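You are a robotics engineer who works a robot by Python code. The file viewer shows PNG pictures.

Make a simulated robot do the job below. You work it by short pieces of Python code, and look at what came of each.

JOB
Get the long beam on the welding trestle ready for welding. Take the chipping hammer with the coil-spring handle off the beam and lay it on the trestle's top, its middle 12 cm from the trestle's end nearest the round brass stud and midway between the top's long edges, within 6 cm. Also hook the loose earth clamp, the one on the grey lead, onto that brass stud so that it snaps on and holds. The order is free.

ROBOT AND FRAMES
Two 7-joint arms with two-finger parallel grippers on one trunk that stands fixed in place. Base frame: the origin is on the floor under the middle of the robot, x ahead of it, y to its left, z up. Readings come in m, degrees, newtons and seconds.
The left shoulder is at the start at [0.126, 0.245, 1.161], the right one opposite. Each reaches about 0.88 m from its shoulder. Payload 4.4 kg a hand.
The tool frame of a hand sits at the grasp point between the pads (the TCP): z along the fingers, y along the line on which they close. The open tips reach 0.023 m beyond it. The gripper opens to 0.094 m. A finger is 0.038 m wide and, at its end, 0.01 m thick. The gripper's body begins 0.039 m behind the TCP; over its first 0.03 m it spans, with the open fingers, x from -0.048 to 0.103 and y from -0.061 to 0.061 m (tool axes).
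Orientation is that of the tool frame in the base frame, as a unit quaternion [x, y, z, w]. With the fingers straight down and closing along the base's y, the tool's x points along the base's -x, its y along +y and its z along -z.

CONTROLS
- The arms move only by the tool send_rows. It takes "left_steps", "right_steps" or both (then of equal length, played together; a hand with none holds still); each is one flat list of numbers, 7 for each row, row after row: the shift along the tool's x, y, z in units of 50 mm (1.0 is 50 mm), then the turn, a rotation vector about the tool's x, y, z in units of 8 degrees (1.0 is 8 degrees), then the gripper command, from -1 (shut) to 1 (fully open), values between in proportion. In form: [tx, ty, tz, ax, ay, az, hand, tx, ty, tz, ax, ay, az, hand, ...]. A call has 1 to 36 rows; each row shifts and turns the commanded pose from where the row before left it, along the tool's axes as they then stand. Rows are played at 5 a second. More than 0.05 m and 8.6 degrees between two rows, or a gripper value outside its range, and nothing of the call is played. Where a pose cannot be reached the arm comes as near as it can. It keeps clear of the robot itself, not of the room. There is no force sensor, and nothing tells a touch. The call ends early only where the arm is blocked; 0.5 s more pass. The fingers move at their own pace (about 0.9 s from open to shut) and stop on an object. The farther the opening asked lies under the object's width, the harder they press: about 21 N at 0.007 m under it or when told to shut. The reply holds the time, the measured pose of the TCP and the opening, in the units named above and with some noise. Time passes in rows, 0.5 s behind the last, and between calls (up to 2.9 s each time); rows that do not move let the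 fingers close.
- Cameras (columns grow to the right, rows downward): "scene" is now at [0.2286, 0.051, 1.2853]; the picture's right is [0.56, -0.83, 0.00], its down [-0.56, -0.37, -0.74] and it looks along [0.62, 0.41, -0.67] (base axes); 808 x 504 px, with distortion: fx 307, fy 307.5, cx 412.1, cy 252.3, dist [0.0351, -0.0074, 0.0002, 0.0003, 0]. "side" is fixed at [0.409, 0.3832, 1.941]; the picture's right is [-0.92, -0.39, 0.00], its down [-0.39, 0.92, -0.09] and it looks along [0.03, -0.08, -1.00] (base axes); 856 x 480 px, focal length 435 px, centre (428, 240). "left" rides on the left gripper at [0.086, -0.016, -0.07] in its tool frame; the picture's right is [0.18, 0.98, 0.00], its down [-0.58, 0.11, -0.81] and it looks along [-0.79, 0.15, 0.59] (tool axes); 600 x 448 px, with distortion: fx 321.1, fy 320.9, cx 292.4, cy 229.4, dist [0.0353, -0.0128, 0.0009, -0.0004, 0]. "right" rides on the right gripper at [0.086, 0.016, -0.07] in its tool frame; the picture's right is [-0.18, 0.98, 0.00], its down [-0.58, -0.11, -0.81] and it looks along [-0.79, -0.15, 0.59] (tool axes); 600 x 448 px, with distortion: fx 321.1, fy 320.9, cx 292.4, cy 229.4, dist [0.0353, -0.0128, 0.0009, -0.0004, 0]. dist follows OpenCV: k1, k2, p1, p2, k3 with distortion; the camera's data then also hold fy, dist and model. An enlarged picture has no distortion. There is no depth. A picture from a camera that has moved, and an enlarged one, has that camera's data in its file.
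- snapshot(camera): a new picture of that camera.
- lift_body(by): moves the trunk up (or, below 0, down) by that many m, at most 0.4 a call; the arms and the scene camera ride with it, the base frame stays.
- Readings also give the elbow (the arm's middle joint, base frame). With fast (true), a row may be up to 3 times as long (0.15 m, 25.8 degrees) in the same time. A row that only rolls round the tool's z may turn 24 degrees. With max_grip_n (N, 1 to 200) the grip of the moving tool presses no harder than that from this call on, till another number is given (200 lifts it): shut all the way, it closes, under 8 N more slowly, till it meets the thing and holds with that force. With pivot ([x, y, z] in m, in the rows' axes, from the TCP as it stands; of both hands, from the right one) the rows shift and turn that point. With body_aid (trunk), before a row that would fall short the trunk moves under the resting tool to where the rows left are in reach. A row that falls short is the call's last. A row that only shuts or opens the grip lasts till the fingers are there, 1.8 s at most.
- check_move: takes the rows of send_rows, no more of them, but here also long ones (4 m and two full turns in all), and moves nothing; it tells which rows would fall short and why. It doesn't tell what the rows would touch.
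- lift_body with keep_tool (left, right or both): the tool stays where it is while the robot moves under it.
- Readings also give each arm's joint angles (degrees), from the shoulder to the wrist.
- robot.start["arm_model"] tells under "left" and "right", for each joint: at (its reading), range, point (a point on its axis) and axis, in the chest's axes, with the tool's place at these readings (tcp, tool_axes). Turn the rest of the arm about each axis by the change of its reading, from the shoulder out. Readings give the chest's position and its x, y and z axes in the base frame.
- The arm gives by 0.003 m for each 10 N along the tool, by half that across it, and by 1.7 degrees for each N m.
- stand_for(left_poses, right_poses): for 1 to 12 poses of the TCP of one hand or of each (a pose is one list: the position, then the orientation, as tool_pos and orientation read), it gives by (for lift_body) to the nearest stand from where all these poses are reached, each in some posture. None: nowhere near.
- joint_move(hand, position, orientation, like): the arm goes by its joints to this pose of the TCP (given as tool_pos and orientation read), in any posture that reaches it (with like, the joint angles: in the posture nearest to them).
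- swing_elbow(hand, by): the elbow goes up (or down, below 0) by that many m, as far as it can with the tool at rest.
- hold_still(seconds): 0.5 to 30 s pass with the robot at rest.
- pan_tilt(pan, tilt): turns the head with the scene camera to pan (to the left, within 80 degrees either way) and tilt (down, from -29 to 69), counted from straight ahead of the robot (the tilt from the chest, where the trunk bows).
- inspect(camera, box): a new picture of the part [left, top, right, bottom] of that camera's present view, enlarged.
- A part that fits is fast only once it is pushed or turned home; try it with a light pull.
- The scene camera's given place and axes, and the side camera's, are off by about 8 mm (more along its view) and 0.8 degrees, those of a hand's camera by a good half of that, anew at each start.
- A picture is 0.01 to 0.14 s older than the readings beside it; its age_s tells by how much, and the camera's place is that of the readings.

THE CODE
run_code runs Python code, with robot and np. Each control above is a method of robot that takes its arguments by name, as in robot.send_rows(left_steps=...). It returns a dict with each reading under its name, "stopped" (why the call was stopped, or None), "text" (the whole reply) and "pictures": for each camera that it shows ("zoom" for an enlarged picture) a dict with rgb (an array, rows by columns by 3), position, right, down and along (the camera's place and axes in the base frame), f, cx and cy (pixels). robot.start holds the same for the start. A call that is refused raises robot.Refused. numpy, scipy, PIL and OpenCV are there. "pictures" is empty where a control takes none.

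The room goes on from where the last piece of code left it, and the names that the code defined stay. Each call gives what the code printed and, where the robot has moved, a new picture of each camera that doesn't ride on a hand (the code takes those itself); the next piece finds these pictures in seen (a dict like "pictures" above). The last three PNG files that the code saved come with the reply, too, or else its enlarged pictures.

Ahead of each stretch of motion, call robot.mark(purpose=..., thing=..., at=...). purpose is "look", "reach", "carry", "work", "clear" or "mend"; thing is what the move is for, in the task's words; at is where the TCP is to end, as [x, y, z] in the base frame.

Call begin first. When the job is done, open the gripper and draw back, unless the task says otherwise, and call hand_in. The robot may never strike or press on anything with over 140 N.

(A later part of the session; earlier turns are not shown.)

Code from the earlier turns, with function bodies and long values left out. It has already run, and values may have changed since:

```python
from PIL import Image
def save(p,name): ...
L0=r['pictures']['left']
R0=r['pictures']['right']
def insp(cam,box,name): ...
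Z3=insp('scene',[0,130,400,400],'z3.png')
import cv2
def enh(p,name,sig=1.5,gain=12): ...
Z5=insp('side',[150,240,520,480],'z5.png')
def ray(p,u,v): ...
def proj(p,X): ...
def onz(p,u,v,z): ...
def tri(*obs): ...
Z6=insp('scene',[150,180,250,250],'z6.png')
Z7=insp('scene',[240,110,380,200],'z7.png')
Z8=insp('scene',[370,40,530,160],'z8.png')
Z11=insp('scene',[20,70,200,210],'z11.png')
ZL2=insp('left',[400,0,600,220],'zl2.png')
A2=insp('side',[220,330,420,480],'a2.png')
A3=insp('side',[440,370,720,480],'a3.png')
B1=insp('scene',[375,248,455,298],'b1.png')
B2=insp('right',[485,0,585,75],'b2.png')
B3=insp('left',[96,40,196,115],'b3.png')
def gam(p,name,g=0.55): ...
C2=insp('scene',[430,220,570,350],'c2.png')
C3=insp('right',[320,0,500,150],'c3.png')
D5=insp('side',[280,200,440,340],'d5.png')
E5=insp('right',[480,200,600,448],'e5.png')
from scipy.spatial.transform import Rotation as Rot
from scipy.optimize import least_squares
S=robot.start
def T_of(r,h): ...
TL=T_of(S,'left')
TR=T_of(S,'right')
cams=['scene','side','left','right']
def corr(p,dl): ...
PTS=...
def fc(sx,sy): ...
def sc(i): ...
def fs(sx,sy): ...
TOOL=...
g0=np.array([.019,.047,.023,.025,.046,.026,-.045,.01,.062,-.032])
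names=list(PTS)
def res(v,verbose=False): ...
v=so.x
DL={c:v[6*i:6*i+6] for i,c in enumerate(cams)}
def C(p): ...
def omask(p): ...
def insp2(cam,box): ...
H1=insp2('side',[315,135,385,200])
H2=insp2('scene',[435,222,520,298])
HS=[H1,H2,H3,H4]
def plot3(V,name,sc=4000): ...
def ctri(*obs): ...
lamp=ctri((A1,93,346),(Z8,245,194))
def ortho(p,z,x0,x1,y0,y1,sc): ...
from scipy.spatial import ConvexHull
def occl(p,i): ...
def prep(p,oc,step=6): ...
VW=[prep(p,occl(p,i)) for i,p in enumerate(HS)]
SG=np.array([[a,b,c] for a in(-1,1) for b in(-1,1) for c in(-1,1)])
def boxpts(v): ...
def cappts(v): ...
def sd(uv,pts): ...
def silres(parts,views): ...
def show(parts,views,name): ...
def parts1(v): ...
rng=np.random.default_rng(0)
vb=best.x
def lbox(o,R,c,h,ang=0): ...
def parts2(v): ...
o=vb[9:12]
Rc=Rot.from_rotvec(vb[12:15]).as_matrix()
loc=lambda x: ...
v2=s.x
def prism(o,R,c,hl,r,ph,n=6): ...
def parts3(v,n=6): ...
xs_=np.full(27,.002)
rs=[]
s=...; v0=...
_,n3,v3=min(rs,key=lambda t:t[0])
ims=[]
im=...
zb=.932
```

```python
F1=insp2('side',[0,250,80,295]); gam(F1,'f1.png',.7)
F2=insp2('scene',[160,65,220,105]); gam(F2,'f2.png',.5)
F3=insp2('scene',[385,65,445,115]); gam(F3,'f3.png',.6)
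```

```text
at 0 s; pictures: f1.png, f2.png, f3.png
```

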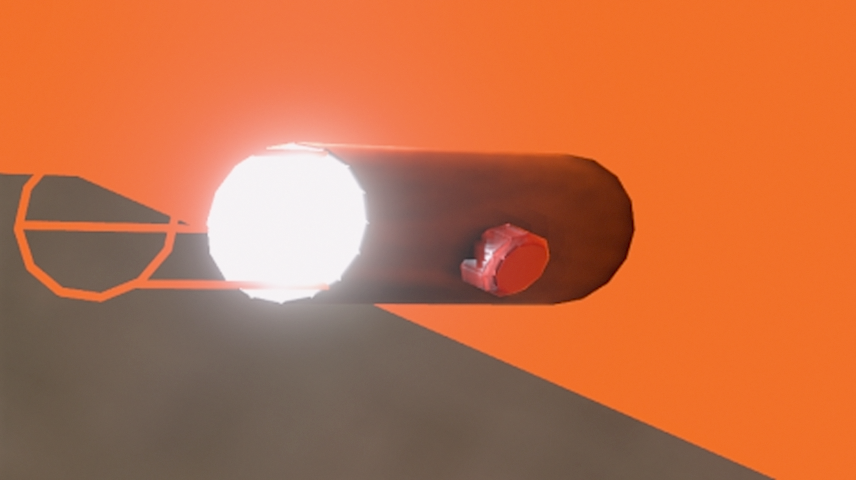

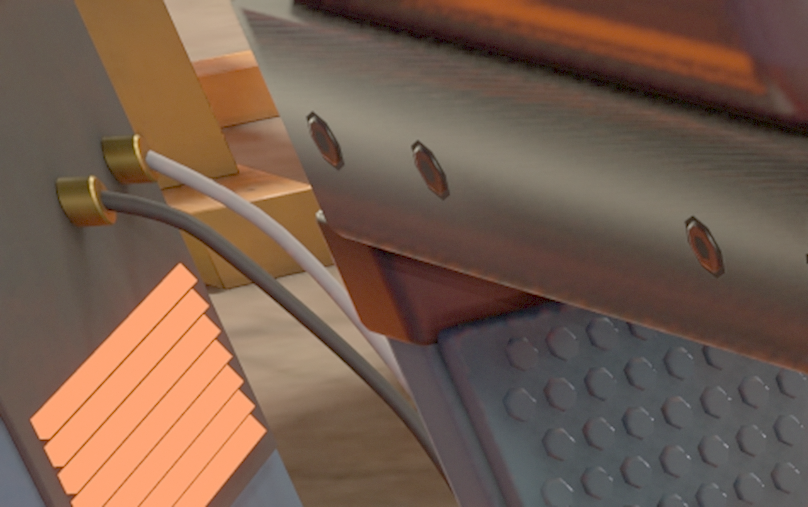

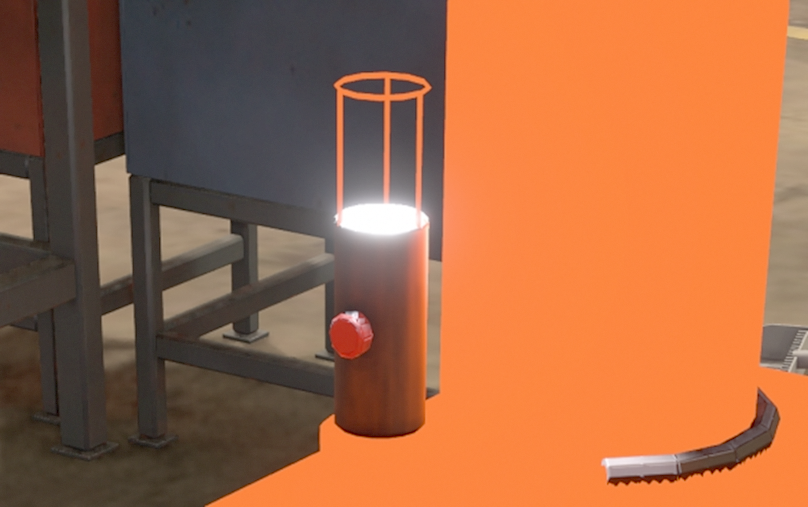

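```python
from scipy.spatial.transform import Slerp
from scipy.interpolate import CubicSpline, PchipInterpolator
last=S
def pose(h): return T_of(last,h)
def unit(v): v=np.array(v,float); return v/np.linalg.norm(v)
def frame(z,x):
    z=unit(z); x=np.array(x,float); x=unit(x-z*(x@z)); return np.stack([x,np.cross(z,x),z],1)
def gcmd(w): return float(np.clip(w/.094*2-1,-1,1))
def path(p0,R0,way,g0,step=.04,ang=7.,ease=True):
    # way: list of (pos,R,grip); smooth through the waypoints
    P=[np.array(p0)]+[np.array(w[0],float) for w in way]; Rs=Rot.from_matrix([R0]+[w[1] for w in way]); Gs=[g0]+[w[2] for w in way]
    seg=[max(np.linalg.norm(P[i+1]-P[i])/step,np.degrees((Rs[i].inv()*Rs[i+1]).magnitude())/ang,1e-3) for i in range(len(way))]
    t=np.r_[0,np.cumsum(seg)]; f=PchipInterpolator(t,np.array(P)) if len(way)>1 else (lambda s:P[0]+(P[1]-P[0])*s/t[-1]); sl=Slerp(t,Rs)
    n=int(np.ceil(t[-1]))+(1 if ease else 0)
    while True:
        w=np.ones(n)
        if ease and n>2: w[0]=.55; w[-1]=.45
        s=np.clip(np.cumsum(w)/w.sum()*t[-1],0,t[-1])
        ps=[(np.array(f(a)),sl(a).as_matrix(),float(np.interp(a,t,Gs))) for a in s]
        rows=torows(p0,R0,ps)
        a=np.array(rows).reshape(-1,7)
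        if np.linalg.norm(a[:,:3],axis=1).max()<.98 and np.linalg.norm(a[:,3:6],axis=1).max()<1.05: return rows
        n+=1
def torows(p,R,ps):
    rows=[]
    for q,Q,g in ps:
        rows+=list(R.T@(q-p)/.05)+list(np.degrees(Rot.from_matrix(R.T@Q).as_rotvec())/8)+[g]; p,R=q,Q
    return [float(x) for x in rows]
grip={'left':1.,'right':1.}
def plan(h,way,**k): return path(*pose(h),way,grip[h],**k)
def chk(h,rows): print(robot.check_move(**{h+'_steps':rows})['text'])
def go(h,rows,**k):
    global last
    r=robot.send_rows(**{h+'_steps':rows},**k); last=r; grip[h]=rows[-1]
    print(h,len(rows)//7,'rows; stopped:',r['stopped'],'pos',r[h+'_tool_pos'],'w',r[h+'_gripper_width'],'q',r[h+'_joint angles'],'elbow',r[h+'_elbow'],'t',r['clock']); return r
def snap(cam,name=None):
    p=robot.snapshot(camera=cam)['pictures'][cam]; p['cam']=cam
    if name: save(p,name)
    return p
oc=v3[:3].copy(); Rc=Rot.from_rotvec(v3[3:6]).as_matrix()
Rpre=frame(-Rc[:,2],-Rc[:,1]); ppre=oc+.125*Rc[:,2]
print(ppre,Rpre)
Rg=frame([0.06,0.1,-1],-Rc[:,1])
rows=plan('right',[(ppre,Rpre,gcmd(.06))]); chk('right',rows)
rows2=plan('right',[(ppre,Rpre,gcmd(.06)),(oc+[0,0,.02],Rg,gcmd(.04))]); chk('right',rows2)
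print(robot.stand_for(right_poses=[list(ppre)+list(Rot.from_matrix(Rpre).as_quat())])['text'])
```

```text
[0.6798 0.1026 0.9281] [[ 0.2777 -0.9517  0.1313]
 [-0.88   -0.1972  0.432 ]
 [-0.3853 -0.2355 -0.8923]]
right hand would fall short: row 13, 14, 15, 16, 17 (row 13: joint 7 at its end (1 is at the shoulder); short by 0.01 m and 3.0 degrees; another posture of the arm reaches the last pose; with body_aid the robot looks for a place from which the rows are in reach)
right hand would fall short: row 13, 14, 15, 16, 17, 18, 19, 20 (row 13: joint 7 at its end (1 is at the shoulder); short by 0.026 m and 7.0 degrees; another posture of the arm reaches the last pose; with body_aid the robot looks for a place from which the rows are in reach)
by: 0.0
at 0 s; pictures: scene, side
```

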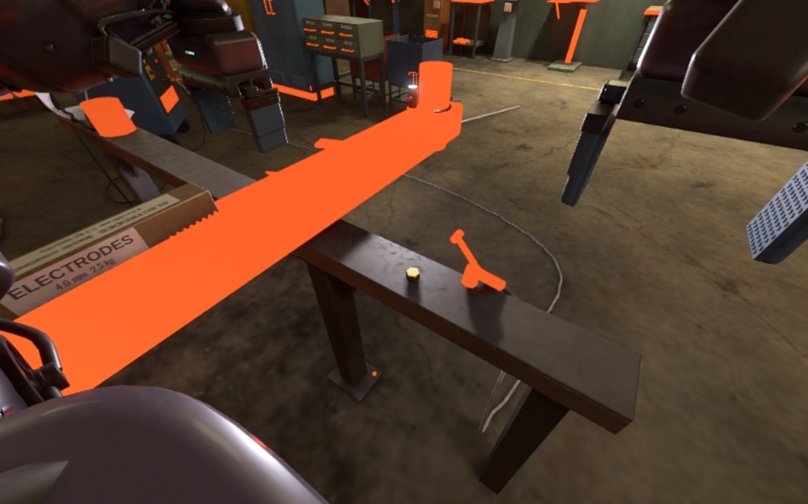

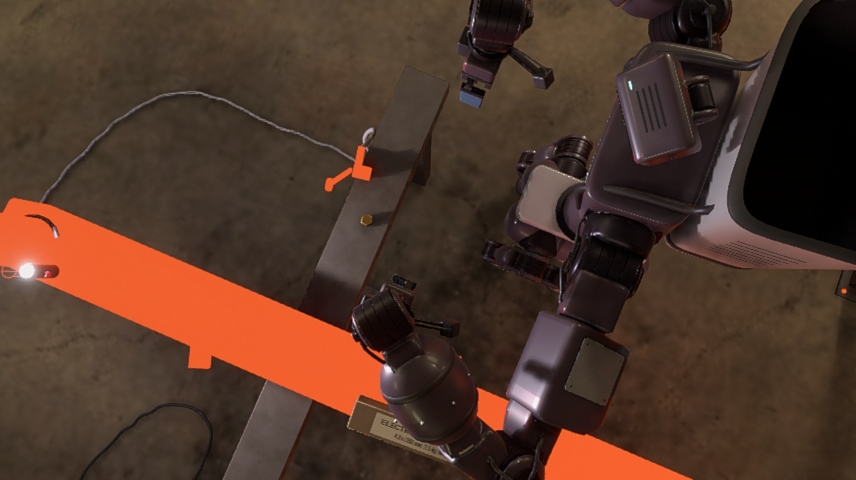

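```python
AM=S['arm_model']
def chest(r=None):
    r=r or last; return np.array(r['chest position']),np.array(r['chest axes']).T
def fk(h,q,ch=None,pts=False):
    m=AM[h]; R=np.eye(3); t=np.zeros(3); J=[]
    for i in range(7):
        a=unit(m['axis'][i]); p=np.array(m['point'][i]); J.append((R@p+t,R@a))
        Ri=Rot.from_rotvec(a*np.radians(q[i]-m['at'][i])).as_matrix(); t=R@(p-Ri@p)+t; R=R@Ri
    cp,cR=ch or chest()
    P=cp+cR@(R@np.array(m['tcp'])+t); Q=cR@R@np.array(m['tool_axes']).T
    if pts: return P,Q,[(cp+cR@a,cR@b) for a,b in J]
    return P,Q
print(fk('right',S['right_joint angles'],pts=True))
def ik(h,p,R,q0,ch=None,it=60):
    rg=np.array(AM[h]['range']); q=np.array(q0,float)
    for _ in range(it):
        P,Q,J=fk(h,q,ch,True); e=np.r_[p-P,.3*Rot.from_matrix(R@Q.T).as_rotvec()]
        if np.linalg.norm(e)<3e-4: break
        A=np.array([np.r_[np.cross(b,P-a),.3*b] for a,b in J]).T
        w=np.clip(np.minimum(q-rg[:,0],rg[:,1]-q)/25,.05,1)
        dq=w*(A.T@np.linalg.solve((A*w)@A.T+1e-4*np.eye(6),e)); dq*=min(1,.3/np.abs(dq).max())
        q=np.clip(q+np.degrees(dq),rg[:,0]+1,rg[:,1]-1)
    return q,np.linalg.norm(e)
def iks(h,p,R,n=25,ch=None):
    rg=np.array(AM[h]['range']); out=[]
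    for k in range(n):
        q,e=ik(h,p,R,rg[:,0]+rng.random(7)*np.ptp(rg,axis=1),ch)
        if e<1e-3: out.append(q)
    return out
def margin(h,q): rg=np.array(AM[h]['range']); return np.minimum(q-rg[:,0],rg[:,1]-q).min()
for q in sorted(iks('right',ppre,Rpre),key=lambda q:q[2]): print(q.round(),round(margin('right',q)),fk('right',q,pts=True)[2][3][0])
```

```text
(array([0.4582, 0.0076, 1.2067]), array([[-1.    , -0.0004, -0.0008],
       [-0.0004,  1.    , -0.0003],
       [ 0.0007, -0.0002, -1.    ]]), [(array([ 0.1232, -0.1707,  1.1626]), array([ 0.0855, -0.9553,  0.283 ])), (array([ 0.1509, -0.2357,  1.1848]), array([ 0.1278, -0.2711, -0.954 ])), (array([ 0.2549, -0.2706,  1.2087]), array([ 0.9261, -0.3115,  0.2126])), (array([ 0.5045, -0.3237,  1.2762]), array([-0.3071, -0.2956,  0.9046])), (array([ 0.5097, -0.215 ,  1.3134]), array([-0.2189,  0.947 ,  0.2351])), (array([0.4583, 0.0076, 1.3686]), array([-0.9743, -0.2254,  0.0008])), (array([0.4582, 0.0076, 1.3136]), array([-0.0008, -0.0003, -1.    ]))])
[ 137.   12. -146.   81.   26.   20.   75.] 1 [ 0.4757 -0.1113  1.3301]
[ 135.   14. -143.   81. -163.  -19.  -98.] 1 [ 0.4812 -0.1231  1.3271]
[ 134.   16. -141.   81.   10.   18.   88.] 6 [ 0.4853 -0.1322  1.3241]
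[ 130.   20. -134.   82.  163.  -19.  -72.] 1 [ 0.4979 -0.1623  1.3106]
[ 120.   27. -116.   82.  122.  -27.  -43.] 31 [ 0.5177 -0.2195  1.2649]
[ 114.   30. -106.   82.  109.  -34.  -37.] 41 [ 0.5235 -0.2444  1.2322]
[109.  31. -99.  82. -79.  40. 146.] 26 [ 0.5254 -0.2594  1.2045]
[ 95.  31. -77.  82. -96.  56. 146.] 26 [ 0.5194 -0.2816  1.1211]
[  81.   25.  -57.   82. -111.   71.  142.] 30 [ 0.4978 -0.2729  1.0376]
[  77.   22.  -49.   82. -117.   77.  140.] 32 [ 0.4864 -0.2622  1.0097]
[ 74.  19. -44.  81.  59. -81. -43.] 34 [ 0.4764 -0.2508  0.9894]
[ 64.   1. -20.  81.  35. -97. -57.] 18 [ 0.4208 -0.1708  0.9224]
at 0 s; pictures: none, as the robot has not moved
```

```python
def follow(h,q,poses,ch=None,verbose=True):
    P,Q=fk(h,q,ch); mm=999
    for p,R in poses:
        sl=Slerp([0,1],Rot.from_matrix([Q,R]))
        for s in np.linspace(0,1,13)[1:]:
            q,e=ik(h,P+(p-P)*s,sl(s).as_matrix(),q,ch); mm=min(mm,margin(h,q))
        P,Q=p,R
        if verbose: print('   ',q.round(),'err %.4f'%e,'margin %.0f'%mm,'elbow',fk(h,q,ch,True)[2][3][0])
    return q
def Rhor(psi): a=np.radians(psi); return frame([np.cos(a),np.sin(a),0],[np.sin(a),-np.cos(a),0])
for q0 in ([105,31,-92,82,-85,45,146],[105,31,-92,82,95,-45,-34]):
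    q,e=ik('right',ppre,Rpre,q0); print(q.round(),e)
    for psi in (0,30,55):
        follow('right',q,[(oc+[0,0,.02],Rg),(oc+[-.02,0,.12],Rg),(np.array([.6,.26,.9]),Rhor(psi)),(np.array([.6,.26,.845]),Rhor(psi))])
    qs=np.array(S['right_joint angles'])
    for s in np.linspace(0,1,7): P,Q=fk('right',qs+(q-qs)*s); print('  jm',P,Q[:,2],'cam',P+Q@[.086,.016,-.07])
```

```text
[105.  32. -92.  82. -85.  45. 147.] 6.058061315017804e-05
    [103.   8. -97.  50. -81.  61. 136.] err 0.0000 margin 26 elbow [ 0.5059 -0.1282  1.1223]
    [111.  16. -95.  64. -78.  66. 144.] err 0.0001 margin 26 elbow [ 0.5183 -0.1578  1.1948]
    [  95.   -4.  -99.   74. -163.   95.  171.] err 0.2397 margin 1 elbow [ 0.4654 -0.0727  1.0562]
    [  91.   -7. -103.   67. -163.   90.  171.] err 0.2571 margin 1 elbow [ 0.4484 -0.0633  1.0292]
    [103.   8. -97.  50. -81.  61. 136.] err 0.0000 margin 26 elbow [ 0.5059 -0.1282  1.1223]
    [111.  16. -95.  64. -78.  66. 144.] err 0.0001 margin 26 elbow [ 0.5183 -0.1578  1.1948]
    [  80.   10.  -85.   93. -163.   65.  171.] err 0.2664 margin 1 elbow [ 0.4715 -0.1816  0.9893]
    [  73.    8.  -84.   88. -163.   60.  171.] err 0.2986 margin 1 elbow [ 0.4446 -0.1823  0.9481]
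    [103.   8. -97.  50. -81.  61. 136.] err 0.0000 margin 26 elbow [ 0.5059 -0.1282  1.1223]
    [111.  16. -95.  64. -78.  66. 144.] err 0.0001 margin 26 elbow [ 0.5183 -0.1578  1.1948]
    [  38.  -16.  -29.   82. -145.   20.   53.] err 0.0000 margin 1 elbow [ 0.2569 -0.1042  0.8351]
    [  40.  -10.  -36.   74. -135.   10.   50.] err 0.0002 margin 1 elbow [ 0.2767 -0.132   0.8323]
  jm [0.4582 0.0076 1.2067] [-0.0008 -0.0003 -1.    ] cam [0.3722 0.0236 1.2767]
  jm [0.4904 0.0428 1.1688] [-0.0695  0.1015 -0.9924] cam [0.444  0.1057 1.249 ]
  jm [0.5262 0.0717 1.1259] [-0.0956  0.1976 -0.9756] cam [0.5448 0.143  1.2103]
  jm [0.5644 0.0928 1.0788] [-0.0815  0.2817 -0.956 ] cam [0.6382 0.127  1.1558]
  jm [0.6036 0.105  1.0287] [-0.0333  0.3495 -0.9363] cam [0.6932 0.076  1.0894]
  jm [0.6425 0.1081 0.9777] [ 0.0407  0.3991 -0.9159] cam [0.7015 0.0225 1.0194]
  jm [0.6797 0.1026 0.9281] [ 0.1313  0.4319 -0.8923] cam [ 0.6792 -0.0065  0.9536]
[105.  32. -92.  82.  95. -45. -33.] 6.102564345970119e-05
    [103.   8. -97.  50.  99. -61. -44.] err 0.0000 margin 31 elbow [ 0.5059 -0.1282  1.1223]
    [111.  16. -95.  64. 102. -66. -36.] err 0.0001 margin 31 elbow [ 0.5183 -0.1578  1.1947]
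    [ 117.  -17. -126.   65.   31.  -92.   49.] err 0.0000 margin 6 elbow [0.4238 0.0202 1.1505]
    [ 107.  -20. -129.   56.   26.  -90.   48.] err 0.0001 margin 3 elbow [0.4121 0.0186 1.0931]
    [103.   8. -97.  50.  99. -61. -44.] err 0.0000 margin 31 elbow [ 0.5059 -0.1282  1.1223]
    [111.  16. -95.  64. 102. -66. -36.] err 0.0001 margin 31 elbow [ 0.5183 -0.1578  1.1947]
    [ 107.    0. -116.   81.  -10.  -78.   43.] err 0.0000 margin 23 elbow [ 0.4885 -0.0801  1.1291]
    [ 101.   -3. -119.   73.  -13.  -76.   46.] err 0.0000 margin 20 elbow [ 0.4744 -0.0714  1.0849]
    [103.   8. -97.  50.  99. -61. -44.] err 0.0000 margin 31 elbow [ 0.5059 -0.1282  1.1223]
    [111.  16. -95.  64. 102. -66. -36.] err 0.0001 margin 31 elbow [ 0.5183 -0.1578  1.1947]
    [ 84.  14. -89.  83. -45. -40.  28.] err 0.0000 margin 31 elbow [ 0.4874 -0.1996  1.0148]
    [ 79.  11. -91.  75. -55. -38.  35.] err 0.0001 margin 31 elbow [ 0.4677 -0.1898  0.9805]
  jm [0.4582 0.0076 1.2067] [-0.0008 -0.0003 -1.    ] cam [0.3722 0.0236 1.2767]
  jm [0.4088 0.0698 1.2041] [-0.5735  0.2685 -0.7739] cam [0.3872 0.079  1.3137]
  jm [0.4209 0.1377 1.2384] [-0.7454  0.6045 -0.2808] cam [0.4726 0.1317 1.3377]
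  jm [0.5096 0.194  1.2423] [-0.4194  0.9061  0.054 ] cam [0.6017 0.1563 1.2939]
  jm [0.6244 0.2094 1.1717] [ 0.0949  0.994  -0.0536] cam [0.7048 0.1317 1.1775]
  jm [0.6926 0.1721 1.0456] [ 0.3502  0.7938 -0.4972] cam [0.7284 0.0659 1.0421]
  jm [0.6797 0.1026 0.9281] [ 0.1313  0.4319 -0.8923] cam [ 0.6792 -0.0064  0.9537]
at 0 s; pictures: none, as the robot has not moved
```

```python
robot.mark(purpose='reach',thing='loose earth clamp',at=[float(x) for x in oc+[0,0,.018]])
r=robot.joint_move(hand='right',position=[float(x) for x in ppre],orientation=[float(x) for x in Rot.from_matrix(Rpre).as_quat()],like=[105,32,-92,82,95,-45,-33]); last=r
print(r['text'])
R1=snap('right','r1.png')
```

```text
clock: 5.1
left_tool_pos: [0.4437, 0.456, 1.1622]
left_orientation: [0.0, 1.0, 0.0, 0.0]
left_gripper_width: 0.094
left_joint angles: [5.1, 92.3, 38.3, 120.3, 105.8, -111.6, 35.8]
left_elbow: [0.1673, 0.6167, 1.1912]
right_tool_pos: [0.6787, 0.1026, 0.9285]
right_orientation: [0.771, -0.593, -0.084, -0.217]
right_gripper_width: 0.0941
right_joint angles: [103.0, 31.7, -89.9, 82.3, 93.3, -46.2, -33.5]
right_elbow: [0.5231, -0.2725, 1.1721]
trunk travel left (down, up): [-0.175, 0.213]
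chest position: [0.1036, 0.0001, 1.1688]
chest axes: [[0.958, 0.0, -0.2869], [0.0, 1.0, 0.0], [0.2869, 0.0, 0.958]]
head pan, tilt: [33.8, 42.0]
at 5 s; pictures: scene, side, r1.png
```

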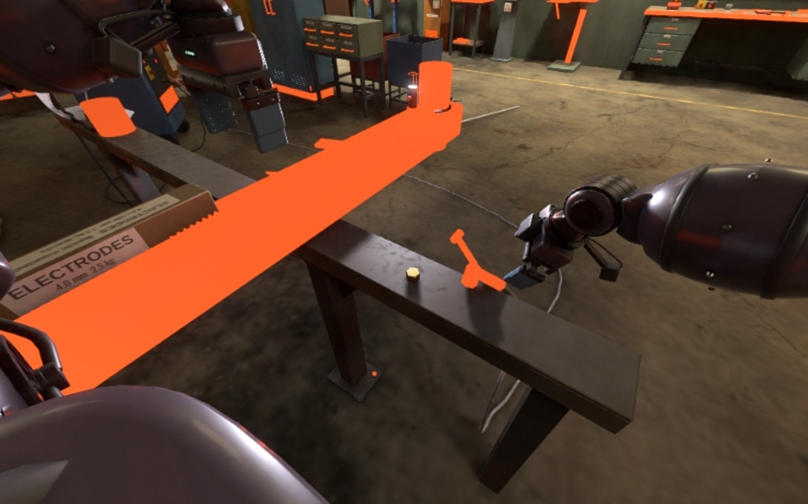

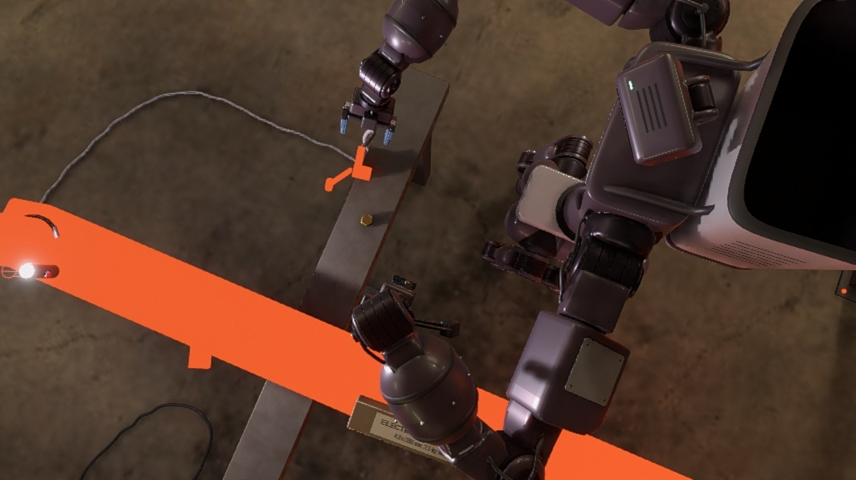

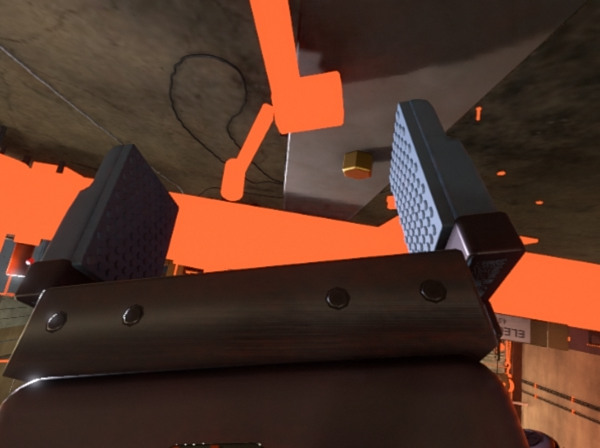

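```python
def flip(p,name,g=.65): Image.fromarray((255*(p['rgb'][::-1,::-1]/255.)**g).astype(np.uint8)).save(name)
G1=insp2('right',[170,0,440,210]); flip(G1,'g1.png')
G2=insp2('right',[0,130,200,320]); flip(G2,'g2.png')
G3=insp2('right',[400,180,600,380]); flip(G3,'g3.png')
```

```text
at 5 s; pictures: g1.png, g2.png, g3.png
```

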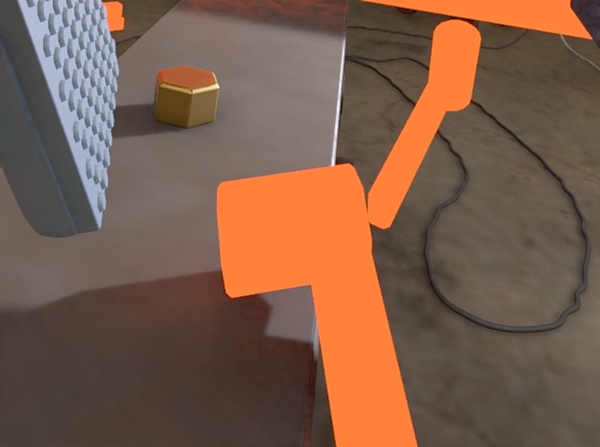

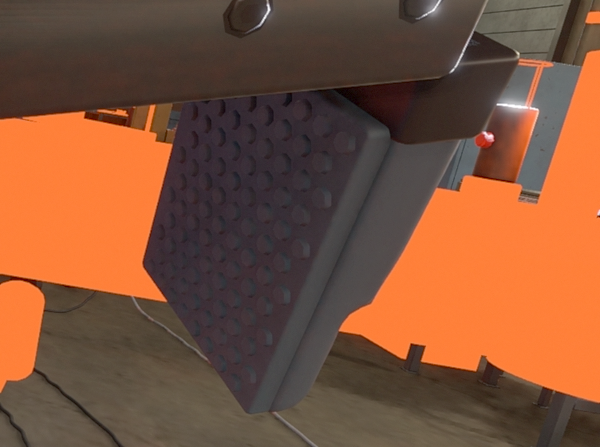

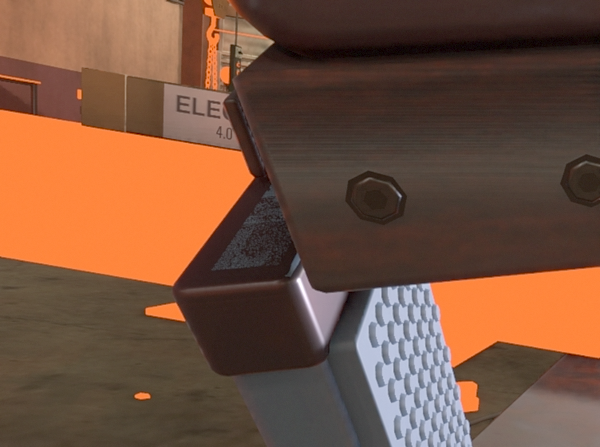

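```python
H5=insp2('right',[190,0,400,210])
H1b=insp2('side',[315,135,385,200]); print('clamp moved px:',(omask(H1b)^omask(H1)).sum())
def campose(h,p,R,ref):
    # predicted picture data for hand camera at TCP pose p,R ; ref=(pic,(p0,R0))
    pic,(p0,R0)=ref; q={k:v for k,v in pic.items() if k!='rgb'}; M=R@R0.T
    q['position']=p+M@(pic['position']-p0)
    for k in('right','down','along'): q[k]=M@pic[k]
    return q
REF={'right':(C(R0),TR),'left':(C(L0),TL)}
p0,Rn=pose('right'); cam0=C(R1)['position']; print(cam0)
for tl in (20,30,36):
    Rl=Rot.from_rotvec([np.radians(tl),0,0]).as_matrix()@Rn; pl=cam0+[0,0.0,-.008]+Rl@Rn.T@(p0-cam0)
    print(tl,pl,proj(campose('right',pl,Rl,REF['right']),[[x,.65,.945] for x in(.3,.45,.6,.8,1.)]).round().tolist())
    follow('right',last['right_joint angles'],[(pl,Rl)])
```

```text
clamp moved px: 23
[ 0.6755 -0.0079  0.9534]
20 [0.6787 0.1044 0.9598] [[474.0, 206.0], [401.0, 194.0], [329.0, 182.0], [231.0, 165.0], [130.0, 148.0]]
    [ 96.  37. -81.  87.  98. -34. -40.] err 0.0002 margin 55 elbow [ 0.5148 -0.3197  1.1398]
30 [0.6787 0.1002 0.9791] [[492.0, 148.0], [416.0, 135.0], [340.0, 123.0], [238.0, 105.0], [132.0, 86.0]]
    [ 91.  39. -75.  89. 103. -29. -47.] err 0.0000 margin 55 elbow [ 0.506  -0.3412  1.1163]
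36 [0.6787 0.0961 0.9902] [[507.0, 110.0], [428.0, 97.0], [348.0, 84.0], [241.0, 65.0], [131.0, 45.0]]
    [ 87.  40. -71.  90. 106. -27. -52.] err 0.0000 margin 54 elbow [ 0.4988 -0.3524  1.0977]
at 5 s; pictures: 056_zoom.png, 057_zoom.png
```

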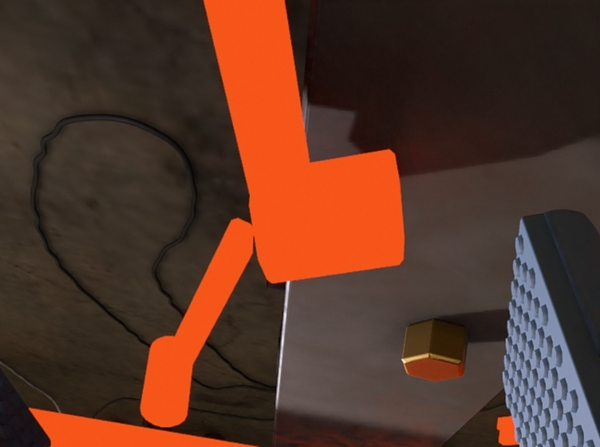

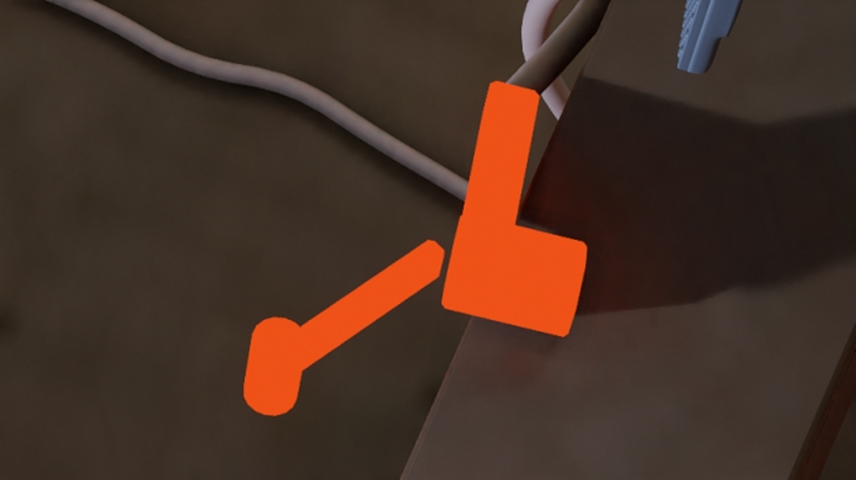

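```python
Rl=Rot.from_rotvec([0,0,np.radians(8)]).as_matrix()@Rot.from_rotvec([np.radians(39),0,0]).as_matrix()@Rn; pl=cam0+[0,0.0,-.012]+Rl@Rn.T@(p0-cam0)
print(pl,proj(campose('right',pl,Rl,REF['right']),[[x,.65,.945] for x in(.1,.3,.45,.6,.8,1.)]).round().tolist())
robot.mark(purpose='look',thing='chipping hammer on the beam and round brass stud',at=[float(x) for x in pl])
go('right',plan('right',[(pl,Rl,gcmd(.06))]))
R2=snap('right'); flip(R2,'r2.png',.8)
G4=insp2('right',[250,0,470,150]); flip(G4,'g4.png',.8)
G5=insp2('right',[60,0,290,150]); flip(G5,'g5.png',.8)
```

```text
[0.6645 0.0931 0.9916] [[545.0, 98.0], [454.0, 82.0], [380.0, 70.0], [302.0, 56.0], [187.0, 36.0], [58.0, 12.0]]
right 7 rows; stopped: None pos [0.6647, 0.0924, 0.9903] w 0.0601 q [82.2, 38.6, -64.2, 89.2, 114.7, -34.4, -66.3] elbow [0.4914, -0.3548, 1.0682] t 7.0
at 7 s; pictures: scene, side, r2.png, g4.png, g5.png
```

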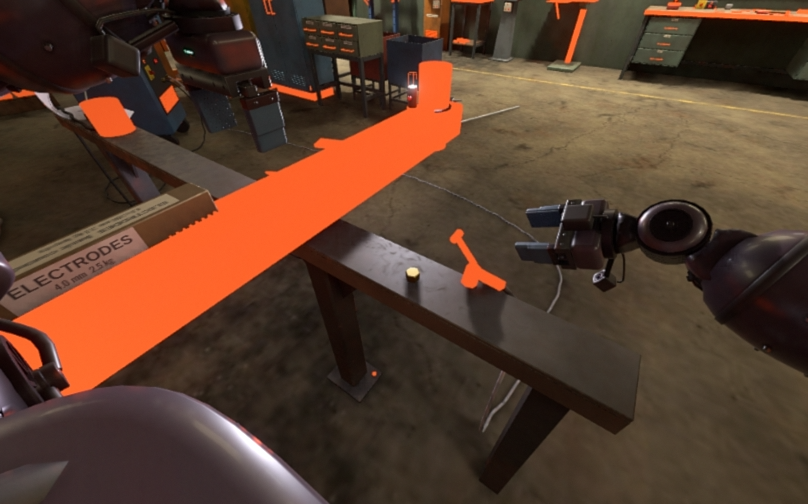

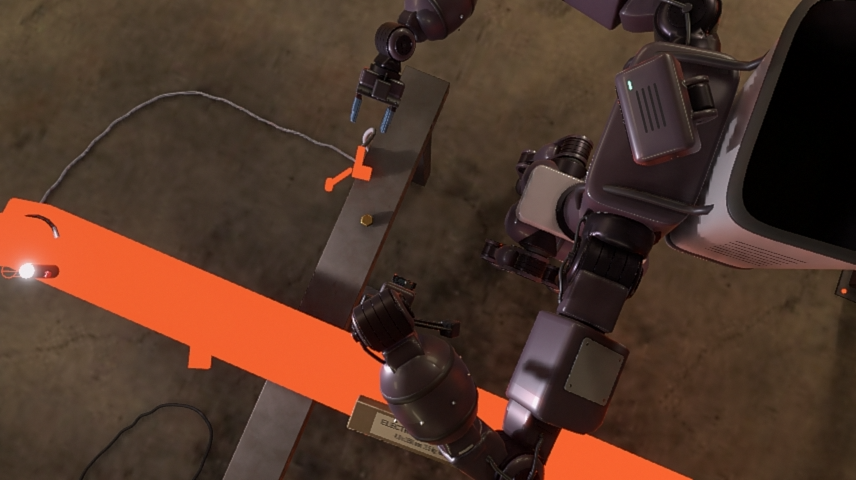

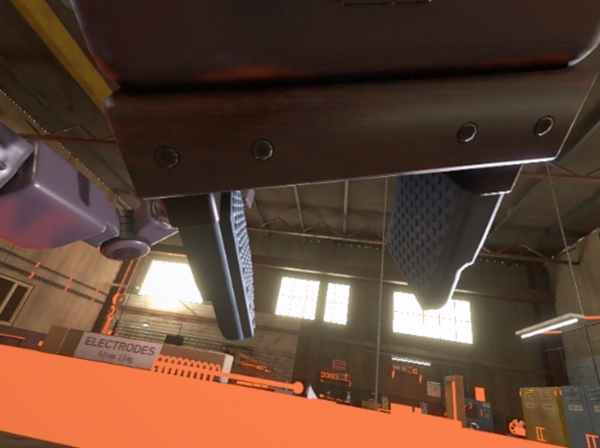

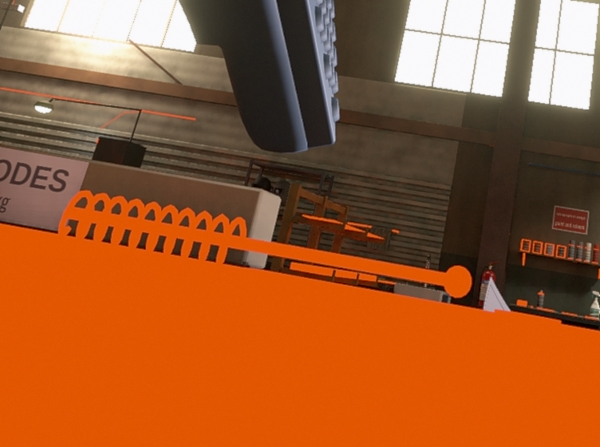

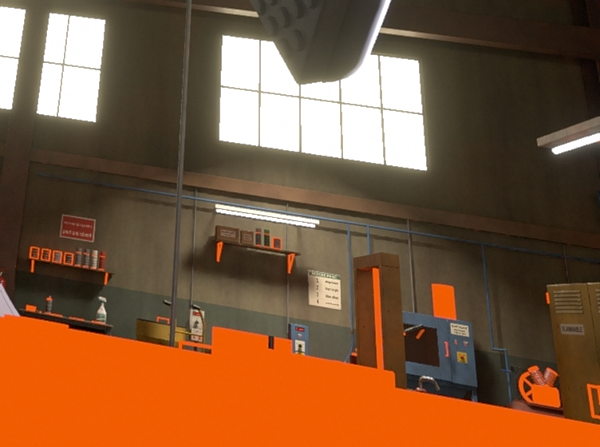

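```python
G6=insp2('right',[355,40,465,120]); flip(G6,'g6.png',.8)
G7=insp2('right',[275,20,385,100]); flip(G7,'g7.png',.8)
G8=insp2('right',[130,0,260,80]); flip(G8,'g8.png',.8)
def ony(p,u,v,y):
    o,d=ray(p,u,v); return o+d*(y-o[1])/d[1]
def fl(p,u,v): return p['rgb'].shape[1]-1-u,p['rgb'].shape[0]-1-v
print(C(G4)['position'])
for nm,u,w,y in [('butt',60,226,.624),('coil front',246,242,.634),('coil top',150,200,.629),('head',458,281,.65),('beam',350,287,.726),('beam',350,287,.585)]:
    print(nm,ony(C(G4),*fl(G4,u,w),y))
for nm,u,w,y in [('blk l',213,327,.66),('blk r',291,340,.66),('plate r',394,372,.66)]: print(nm,ony(C(G5),*fl(G5,u,w),y))
```

```text
[ 0.6728 -0.0087  0.9412]
butt [0.3346 0.624  0.9355]
coil front [0.4612 0.634  0.945 ]
coil top [0.389  0.629  0.9603]
head [0.6048 0.65   0.9437]
beam [0.5177 0.726  0.9279]
beam [0.5474 0.585  0.9305]
blk l [0.7707 0.66   0.9449]
blk r [0.8214 0.66   0.9452]
plate r [0.886  0.66   0.9371]
at 7 s; pictures: g6.png, g7.png, g8.png
```

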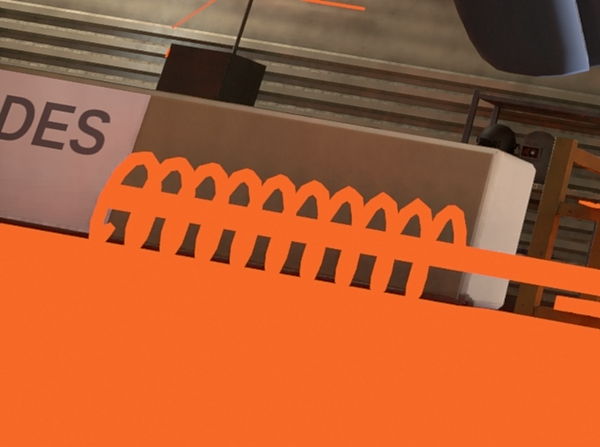

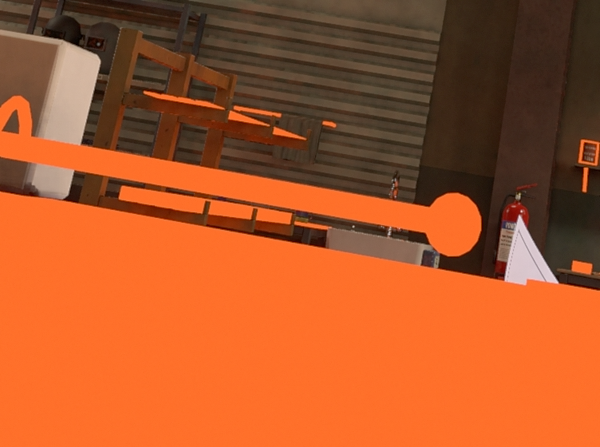

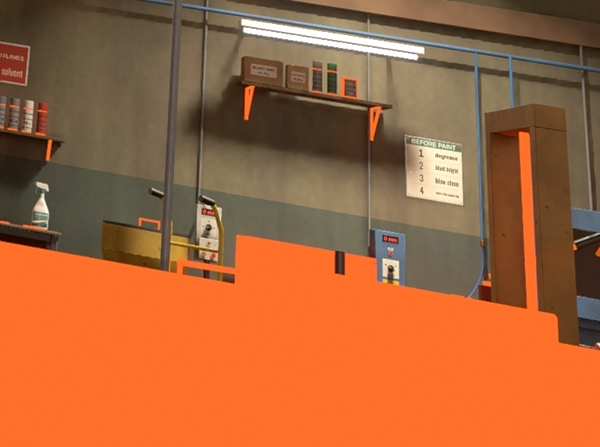

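```python
def mk(p,oc_=None,step=6):
    return prep(p,np.zeros(p['rgb'].shape[:2],bool) if oc_ is None else oc_,step)
oc5=np.zeros(H5['rgb'].shape[:2],bool); oc5[:4]=True; oc5[400:,:140]=True; oc5[428:]=True; oc5[400:,480:]=True
W5=mk(H5,oc5)
print('hex top predicted',proj(C(H5),[.6112,.3009,.8299]),'seen (436,364)')
print('far edge from H5',onz(C(H5),290,284,.808),onz(C(H5),275,440,.808),onz(C(H5),310,20,.808))
print('hex',ctri((H5,436,364),(B1,383,244),(B2,261,183),(B3,298,245),(D5,452,68.5)))
s=least_squares(lambda v:silres(parts3(v,6),VW+[W5]),v3,x_scale=xs_,loss='soft_l1',f_scale=2,max_nfev=40)
v4=s.x; print(s.cost,v4,Rot.from_rotvec(v4[3:6]).as_matrix().T); show(parts3(v4),VW+[W5],'fit.png')
for P in parts3(v4): print(P.min(0),P.max(0))
```

```text
hex top predicted [[436.5762 375.1383]] seen (436,364)
far edge from H5 [0.6859 0.2782 0.808 ] [0.6867 0.5564 0.808 ] [0.6869 0.1395 0.808 ]
hex (array([0.6124, 0.3011, 0.8269]), [0.0024, 0.0015, 0.0013, 0.0013, 0.0009])
1628.8311285901887 [ 0.696   0.1599  0.8172  0.4165 -0.1789  0.2438  0.0085  0.0342  0.0088
 -0.0126  0.0389  0.      0.0218  0.0165  0.6023  0.0348  0.065   0.0002
  0.0035  0.0329  0.0069 -0.635   0.06    0.0992  0.001   0.0134  0.0091] [[ 0.9553  0.1967  0.2208]
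 [-0.2696  0.8861  0.377 ]
 [-0.1215 -0.4197  0.8995]]
[0.6775 0.1242 0.7946] [0.7144 0.1956 0.8399]
[0.6478 0.1713 0.81  ] [0.6991 0.2123 0.8483]
[0.6961 0.1928 0.829 ] [0.7272 0.2557 0.8703]
[0.7157 0.2445 0.8478] [0.7371 0.2739 0.8898]
at 7 s; pictures: fit.png
```

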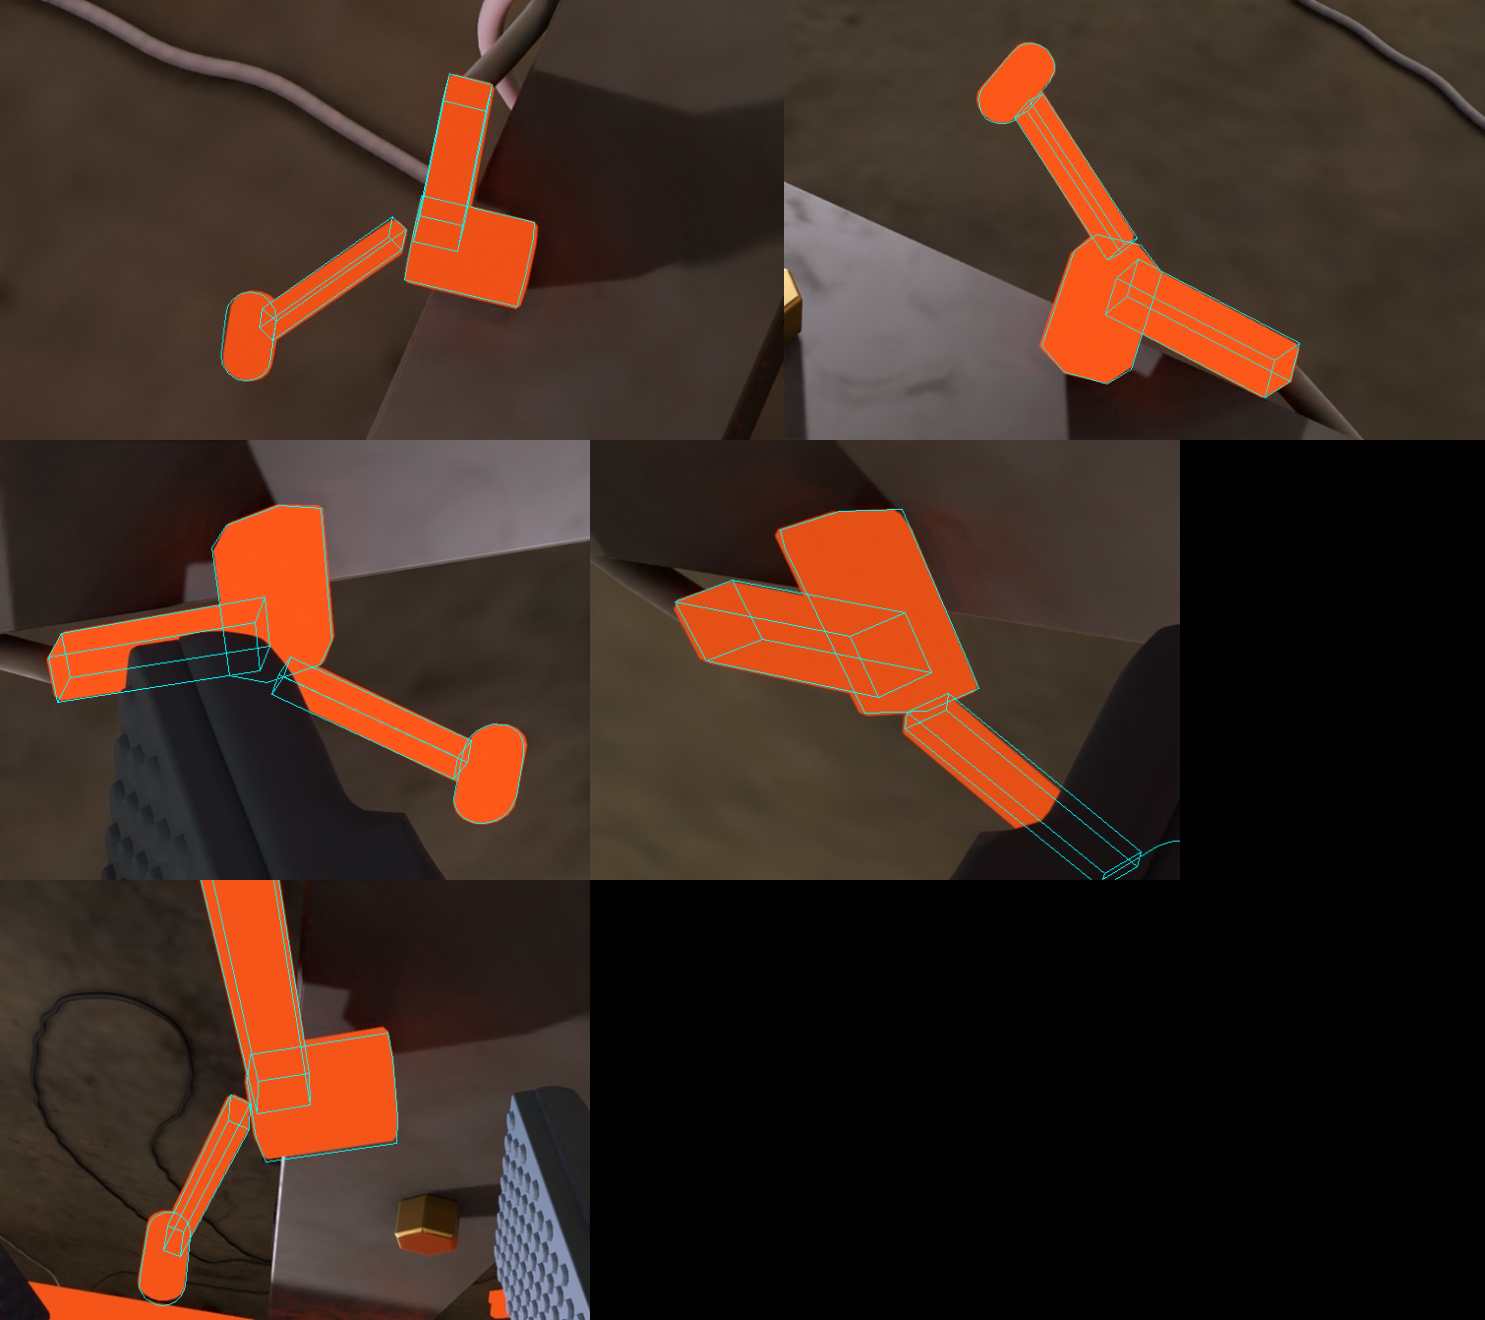

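```python
I1=insp2('scene',[500,190,640,300]); gam(I1,'i1.png',.5)
I2=insp2('side',[325,55,435,145]); gam(I2,'i2.png',.5)
T2=pose('right')
I3=H5; gam(I3,'i3.png',.6)
```

```text
at 7 s; pictures: i1.png, i2.png, i3.png
```

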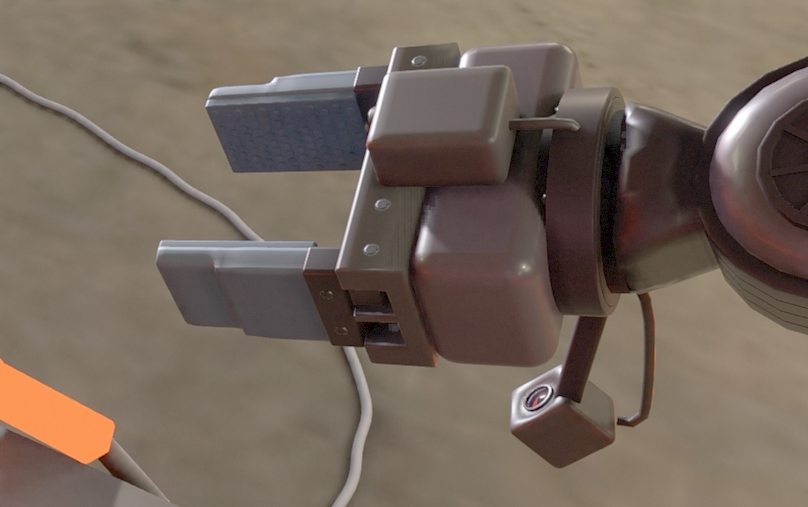

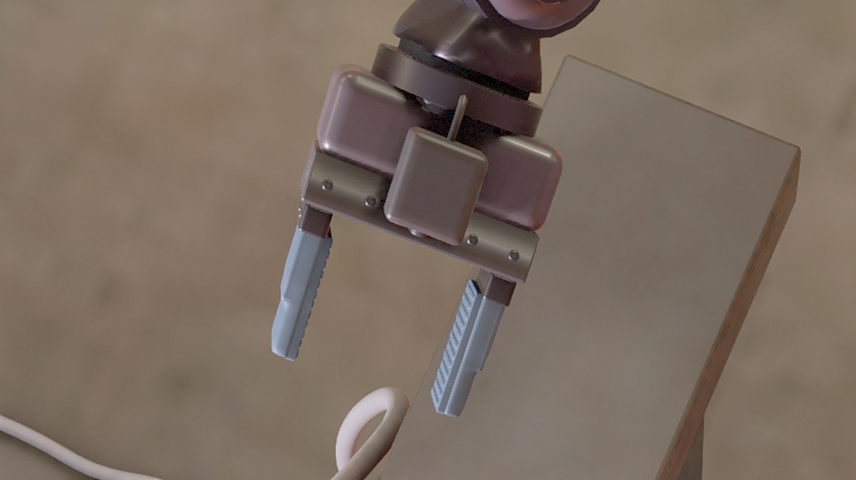

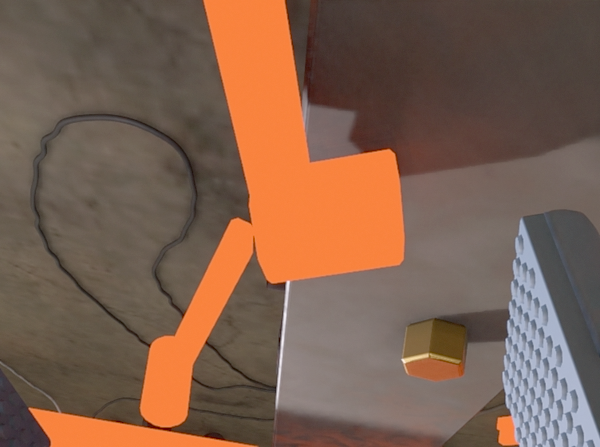

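```python
def scm(i): return lambda g:np.array([-g[3],[-g[4],-g[5],g[5],g[4]][i],g[6]])
TOOL+=[(T2,scm(3),I1,371,249),(T2,scm(2),I1,382,205),(T2,scm(0),I1,419,61),(T2,scm(0),I2,328,185),(T2,scm(1),I2,371,202),(T2,scm(2),I2,472,240),(T2,scm(3),I2,514,256),
 (T2,lambda g:np.array([-g[7],g[8]-.017,g[9]]),I1,326,295),(T2,lambda g:np.array([g[7],g[8]-.017,g[9]]),I1,342,330),
 (T2,lambda g:np.array([-g[0],-g[1]+.017,g[2]]),I1,207,106),(T2,lambda g:np.array([g[0],-g[1]+.017,g[2]]),I1,234,172)]
PTS['hex'].append((H5,435,369.5)); PTS['caps'].append((H5,167,381))
PTS['boxtn'].append((G6,*fl(G6,499,149))); PTS['boxtf'].append((G6,*fl(G6,534,163)))
PTS['button']=[(F1,521,266),(F3,347,335),(G2,*fl(G2,482,141))]
def runBA():
    global names,DL,v,PX
    names=list(PTS); X0=np.array([ctri(*PTS[n])[0] for n in names])
    v0=np.r_[np.concatenate([DL[c] for c in cams]),g0,X0.ravel()]
    so=least_squares(res,v0,loss='soft_l1',x_scale=0.01); v=so.x
    DL={c:v[6*i:6*i+6] for i,c in enumerate(cams)}
    for c in cams: print(c,DL[c][:3],np.degrees(DL[c][3:]))
    PX=dict(zip(names,v[34:].reshape(-1,3)))
    for n in names: print(n,PX[n],[(p['cam'],(proj(C(p),PX[n])[0]-[u,w]).round(1).tolist()) for p,u,w in PTS[n]])
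    print([(p['cam'],(proj(C(p),T[0]+T[1]@fn(v[24:34]))[0]-[u,w]).round(1).tolist()) for T,fn,p,u,w in TOOL[-11:]])
runBA()
for w,p in zip(VW+[W5],HS+[H5]): w['p']=C(p)
v4[7]=.031
s=least_squares(lambda v:silres(parts3(v,6),VW+[W5]),v4,x_scale=xs_,loss='soft_l1',f_scale=2,max_nfev=40)
v4=s.x; print(s.cost,v4,Rot.from_rotvec(v4[3:6]).as_matrix().T)
for P in parts3(v4): print(P.min(0),P.max(0))
zt=PX['cfar'][2]
print('far edge',onz(C(H5),290,284,zt),onz(C(H5),310,20,zt),onz(C(H1),403,478,zt),onz(C(H2),100,254,zt))
```

```text
scene [-0.0018 -0.0106 -0.0142] [-0.1073  0.501   0.0379]
side [0.0037 0.0019 0.0091] [ 0.3029 -0.1627  0.3456]
left [ 0.0006  0.0002 -0.003 ] [-0.0119  0.5682 -0.0424]
right [ 0.0069 -0.0003 -0.0019] [-0.0786  0.8669  0.1754]
hex [0.6122 0.3009 0.8277] [('scene', [2.2, 2.7]), ('right', [-0.2, 0.1]), ('left', [1.1, 0.3]), ('side', [-0.0, -0.2]), ('right', [0.4, 0.9])]
cfar [ 0.6847 -0.1276  0.8049] [('scene', [0.7, 0.1]), ('side', [-0.1, 1.4]), ('right', [1.1, -0.2])]
cnear [ 0.5581 -0.1275  0.8049] [('scene', [0.4, -0.1]), ('side', [-1.0, -0.4]), ('right', [0.6, -0.8])]
cnearb [ 0.5574 -0.1273  0.745 ] [('scene', [0.3, 0.1]), ('right', [0.6, -0.2])]
caps [0.7271 0.2592 0.868 ] [('side', [-0.7, 0.9]), ('scene', [0.2, 1.2]), ('right', [0.1, 0.5]), ('right', [0.1, 0.2])]
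boxtn [0.45   0.6754 0.9818] [('side', [-2.1, -0.3]), ('scene', [-0.8, 0.1]), ('left', [-0.2, 0.0]), ('right', [0.9, 0.1])]
boxtf [0.4474 0.7331 0.982 ] [('side', [1.8, -0.2]), ('scene', [-0.3, -0.9]), ('right', [-0.9, -0.9])]
boxb [0.4505 0.6775 0.931 ] [('scene', [0.7, -0.7]), ('left', [0.0, -0.3]), ('side', [0.1, 0.3])]
tab1 [0.8278 0.7668 0.9406] [('side', [-0.4, -0.8]), ('scene', [-1.0, 0.3])]
pipe [1.2367 0.6195 0.9358] [('side', [0.2, 0.8]), ('scene', [0.3, -1.0]), ('right', [-0.8, -0.8])]
plinth [ 3.2485  3.6085 -0.0001] [('scene', [-0.3, 0.5]), ('left', [-0.2, 0.6])]
foot [3.1459 3.4035 0.0046] [('scene', [-0.3, -0.3]), ('left', [-0.3, -0.2])]
spike [0.5985 0.7153 0.9456] [('left', [0.1, -0.3]), ('scene', [0.4, -0.6])]
button [1.1831 0.6918 0.9752] [('side', [-1.5, 1.5]), ('scene', [1.5, 12.6]), ('right', [-0.0, 2.0])]
[('scene', [0.7, -0.8]), ('scene', [0.8, -1.6]), ('scene', [-0.8, -1.0]), ('side', [0.2, 0.6]), ('side', [-0.2, -0.5]), ('side', [1.5, -0.4]), ('side', [0.6, -1.2]), ('scene', [0.5, -0.6]), ('scene', [-1.2, -0.1]), ('scene', [-0.2, 1.2]), ('scene', [0.9, 0.3])]
896.5628322939635 [ 0.6971  0.1594  0.8152  0.4159 -0.1804  0.2444  0.0086  0.034   0.0085
 -0.0128  0.0397  0.0008  0.0219  0.0166  0.6022  0.0347  0.0665  0.0016
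  0.0034  0.0322  0.0071 -0.6402  0.0596  0.1001  0.0022  0.0136  0.009 ] [[ 0.9549  0.197   0.2222]
 [-0.2704  0.8862  0.3762]
 [-0.1228 -0.4193  0.8995]]
[0.6787 0.1241 0.7928] [0.7155 0.1948 0.8376]
[0.6483 0.1712 0.8087] [0.6998 0.2123 0.8472]
[0.6966 0.1936 0.8288] [0.7274 0.2554 0.8699]
[0.7161 0.2444 0.847 ] [0.7373 0.2737 0.8891]
far edge [0.6862 0.2848 0.8049] [0.6873 0.1432 0.8049] [0.6871 0.2705 0.8049] [0.6886 0.2982 0.8049]
at 7 s; pictures: none, as the robot has not moved
```

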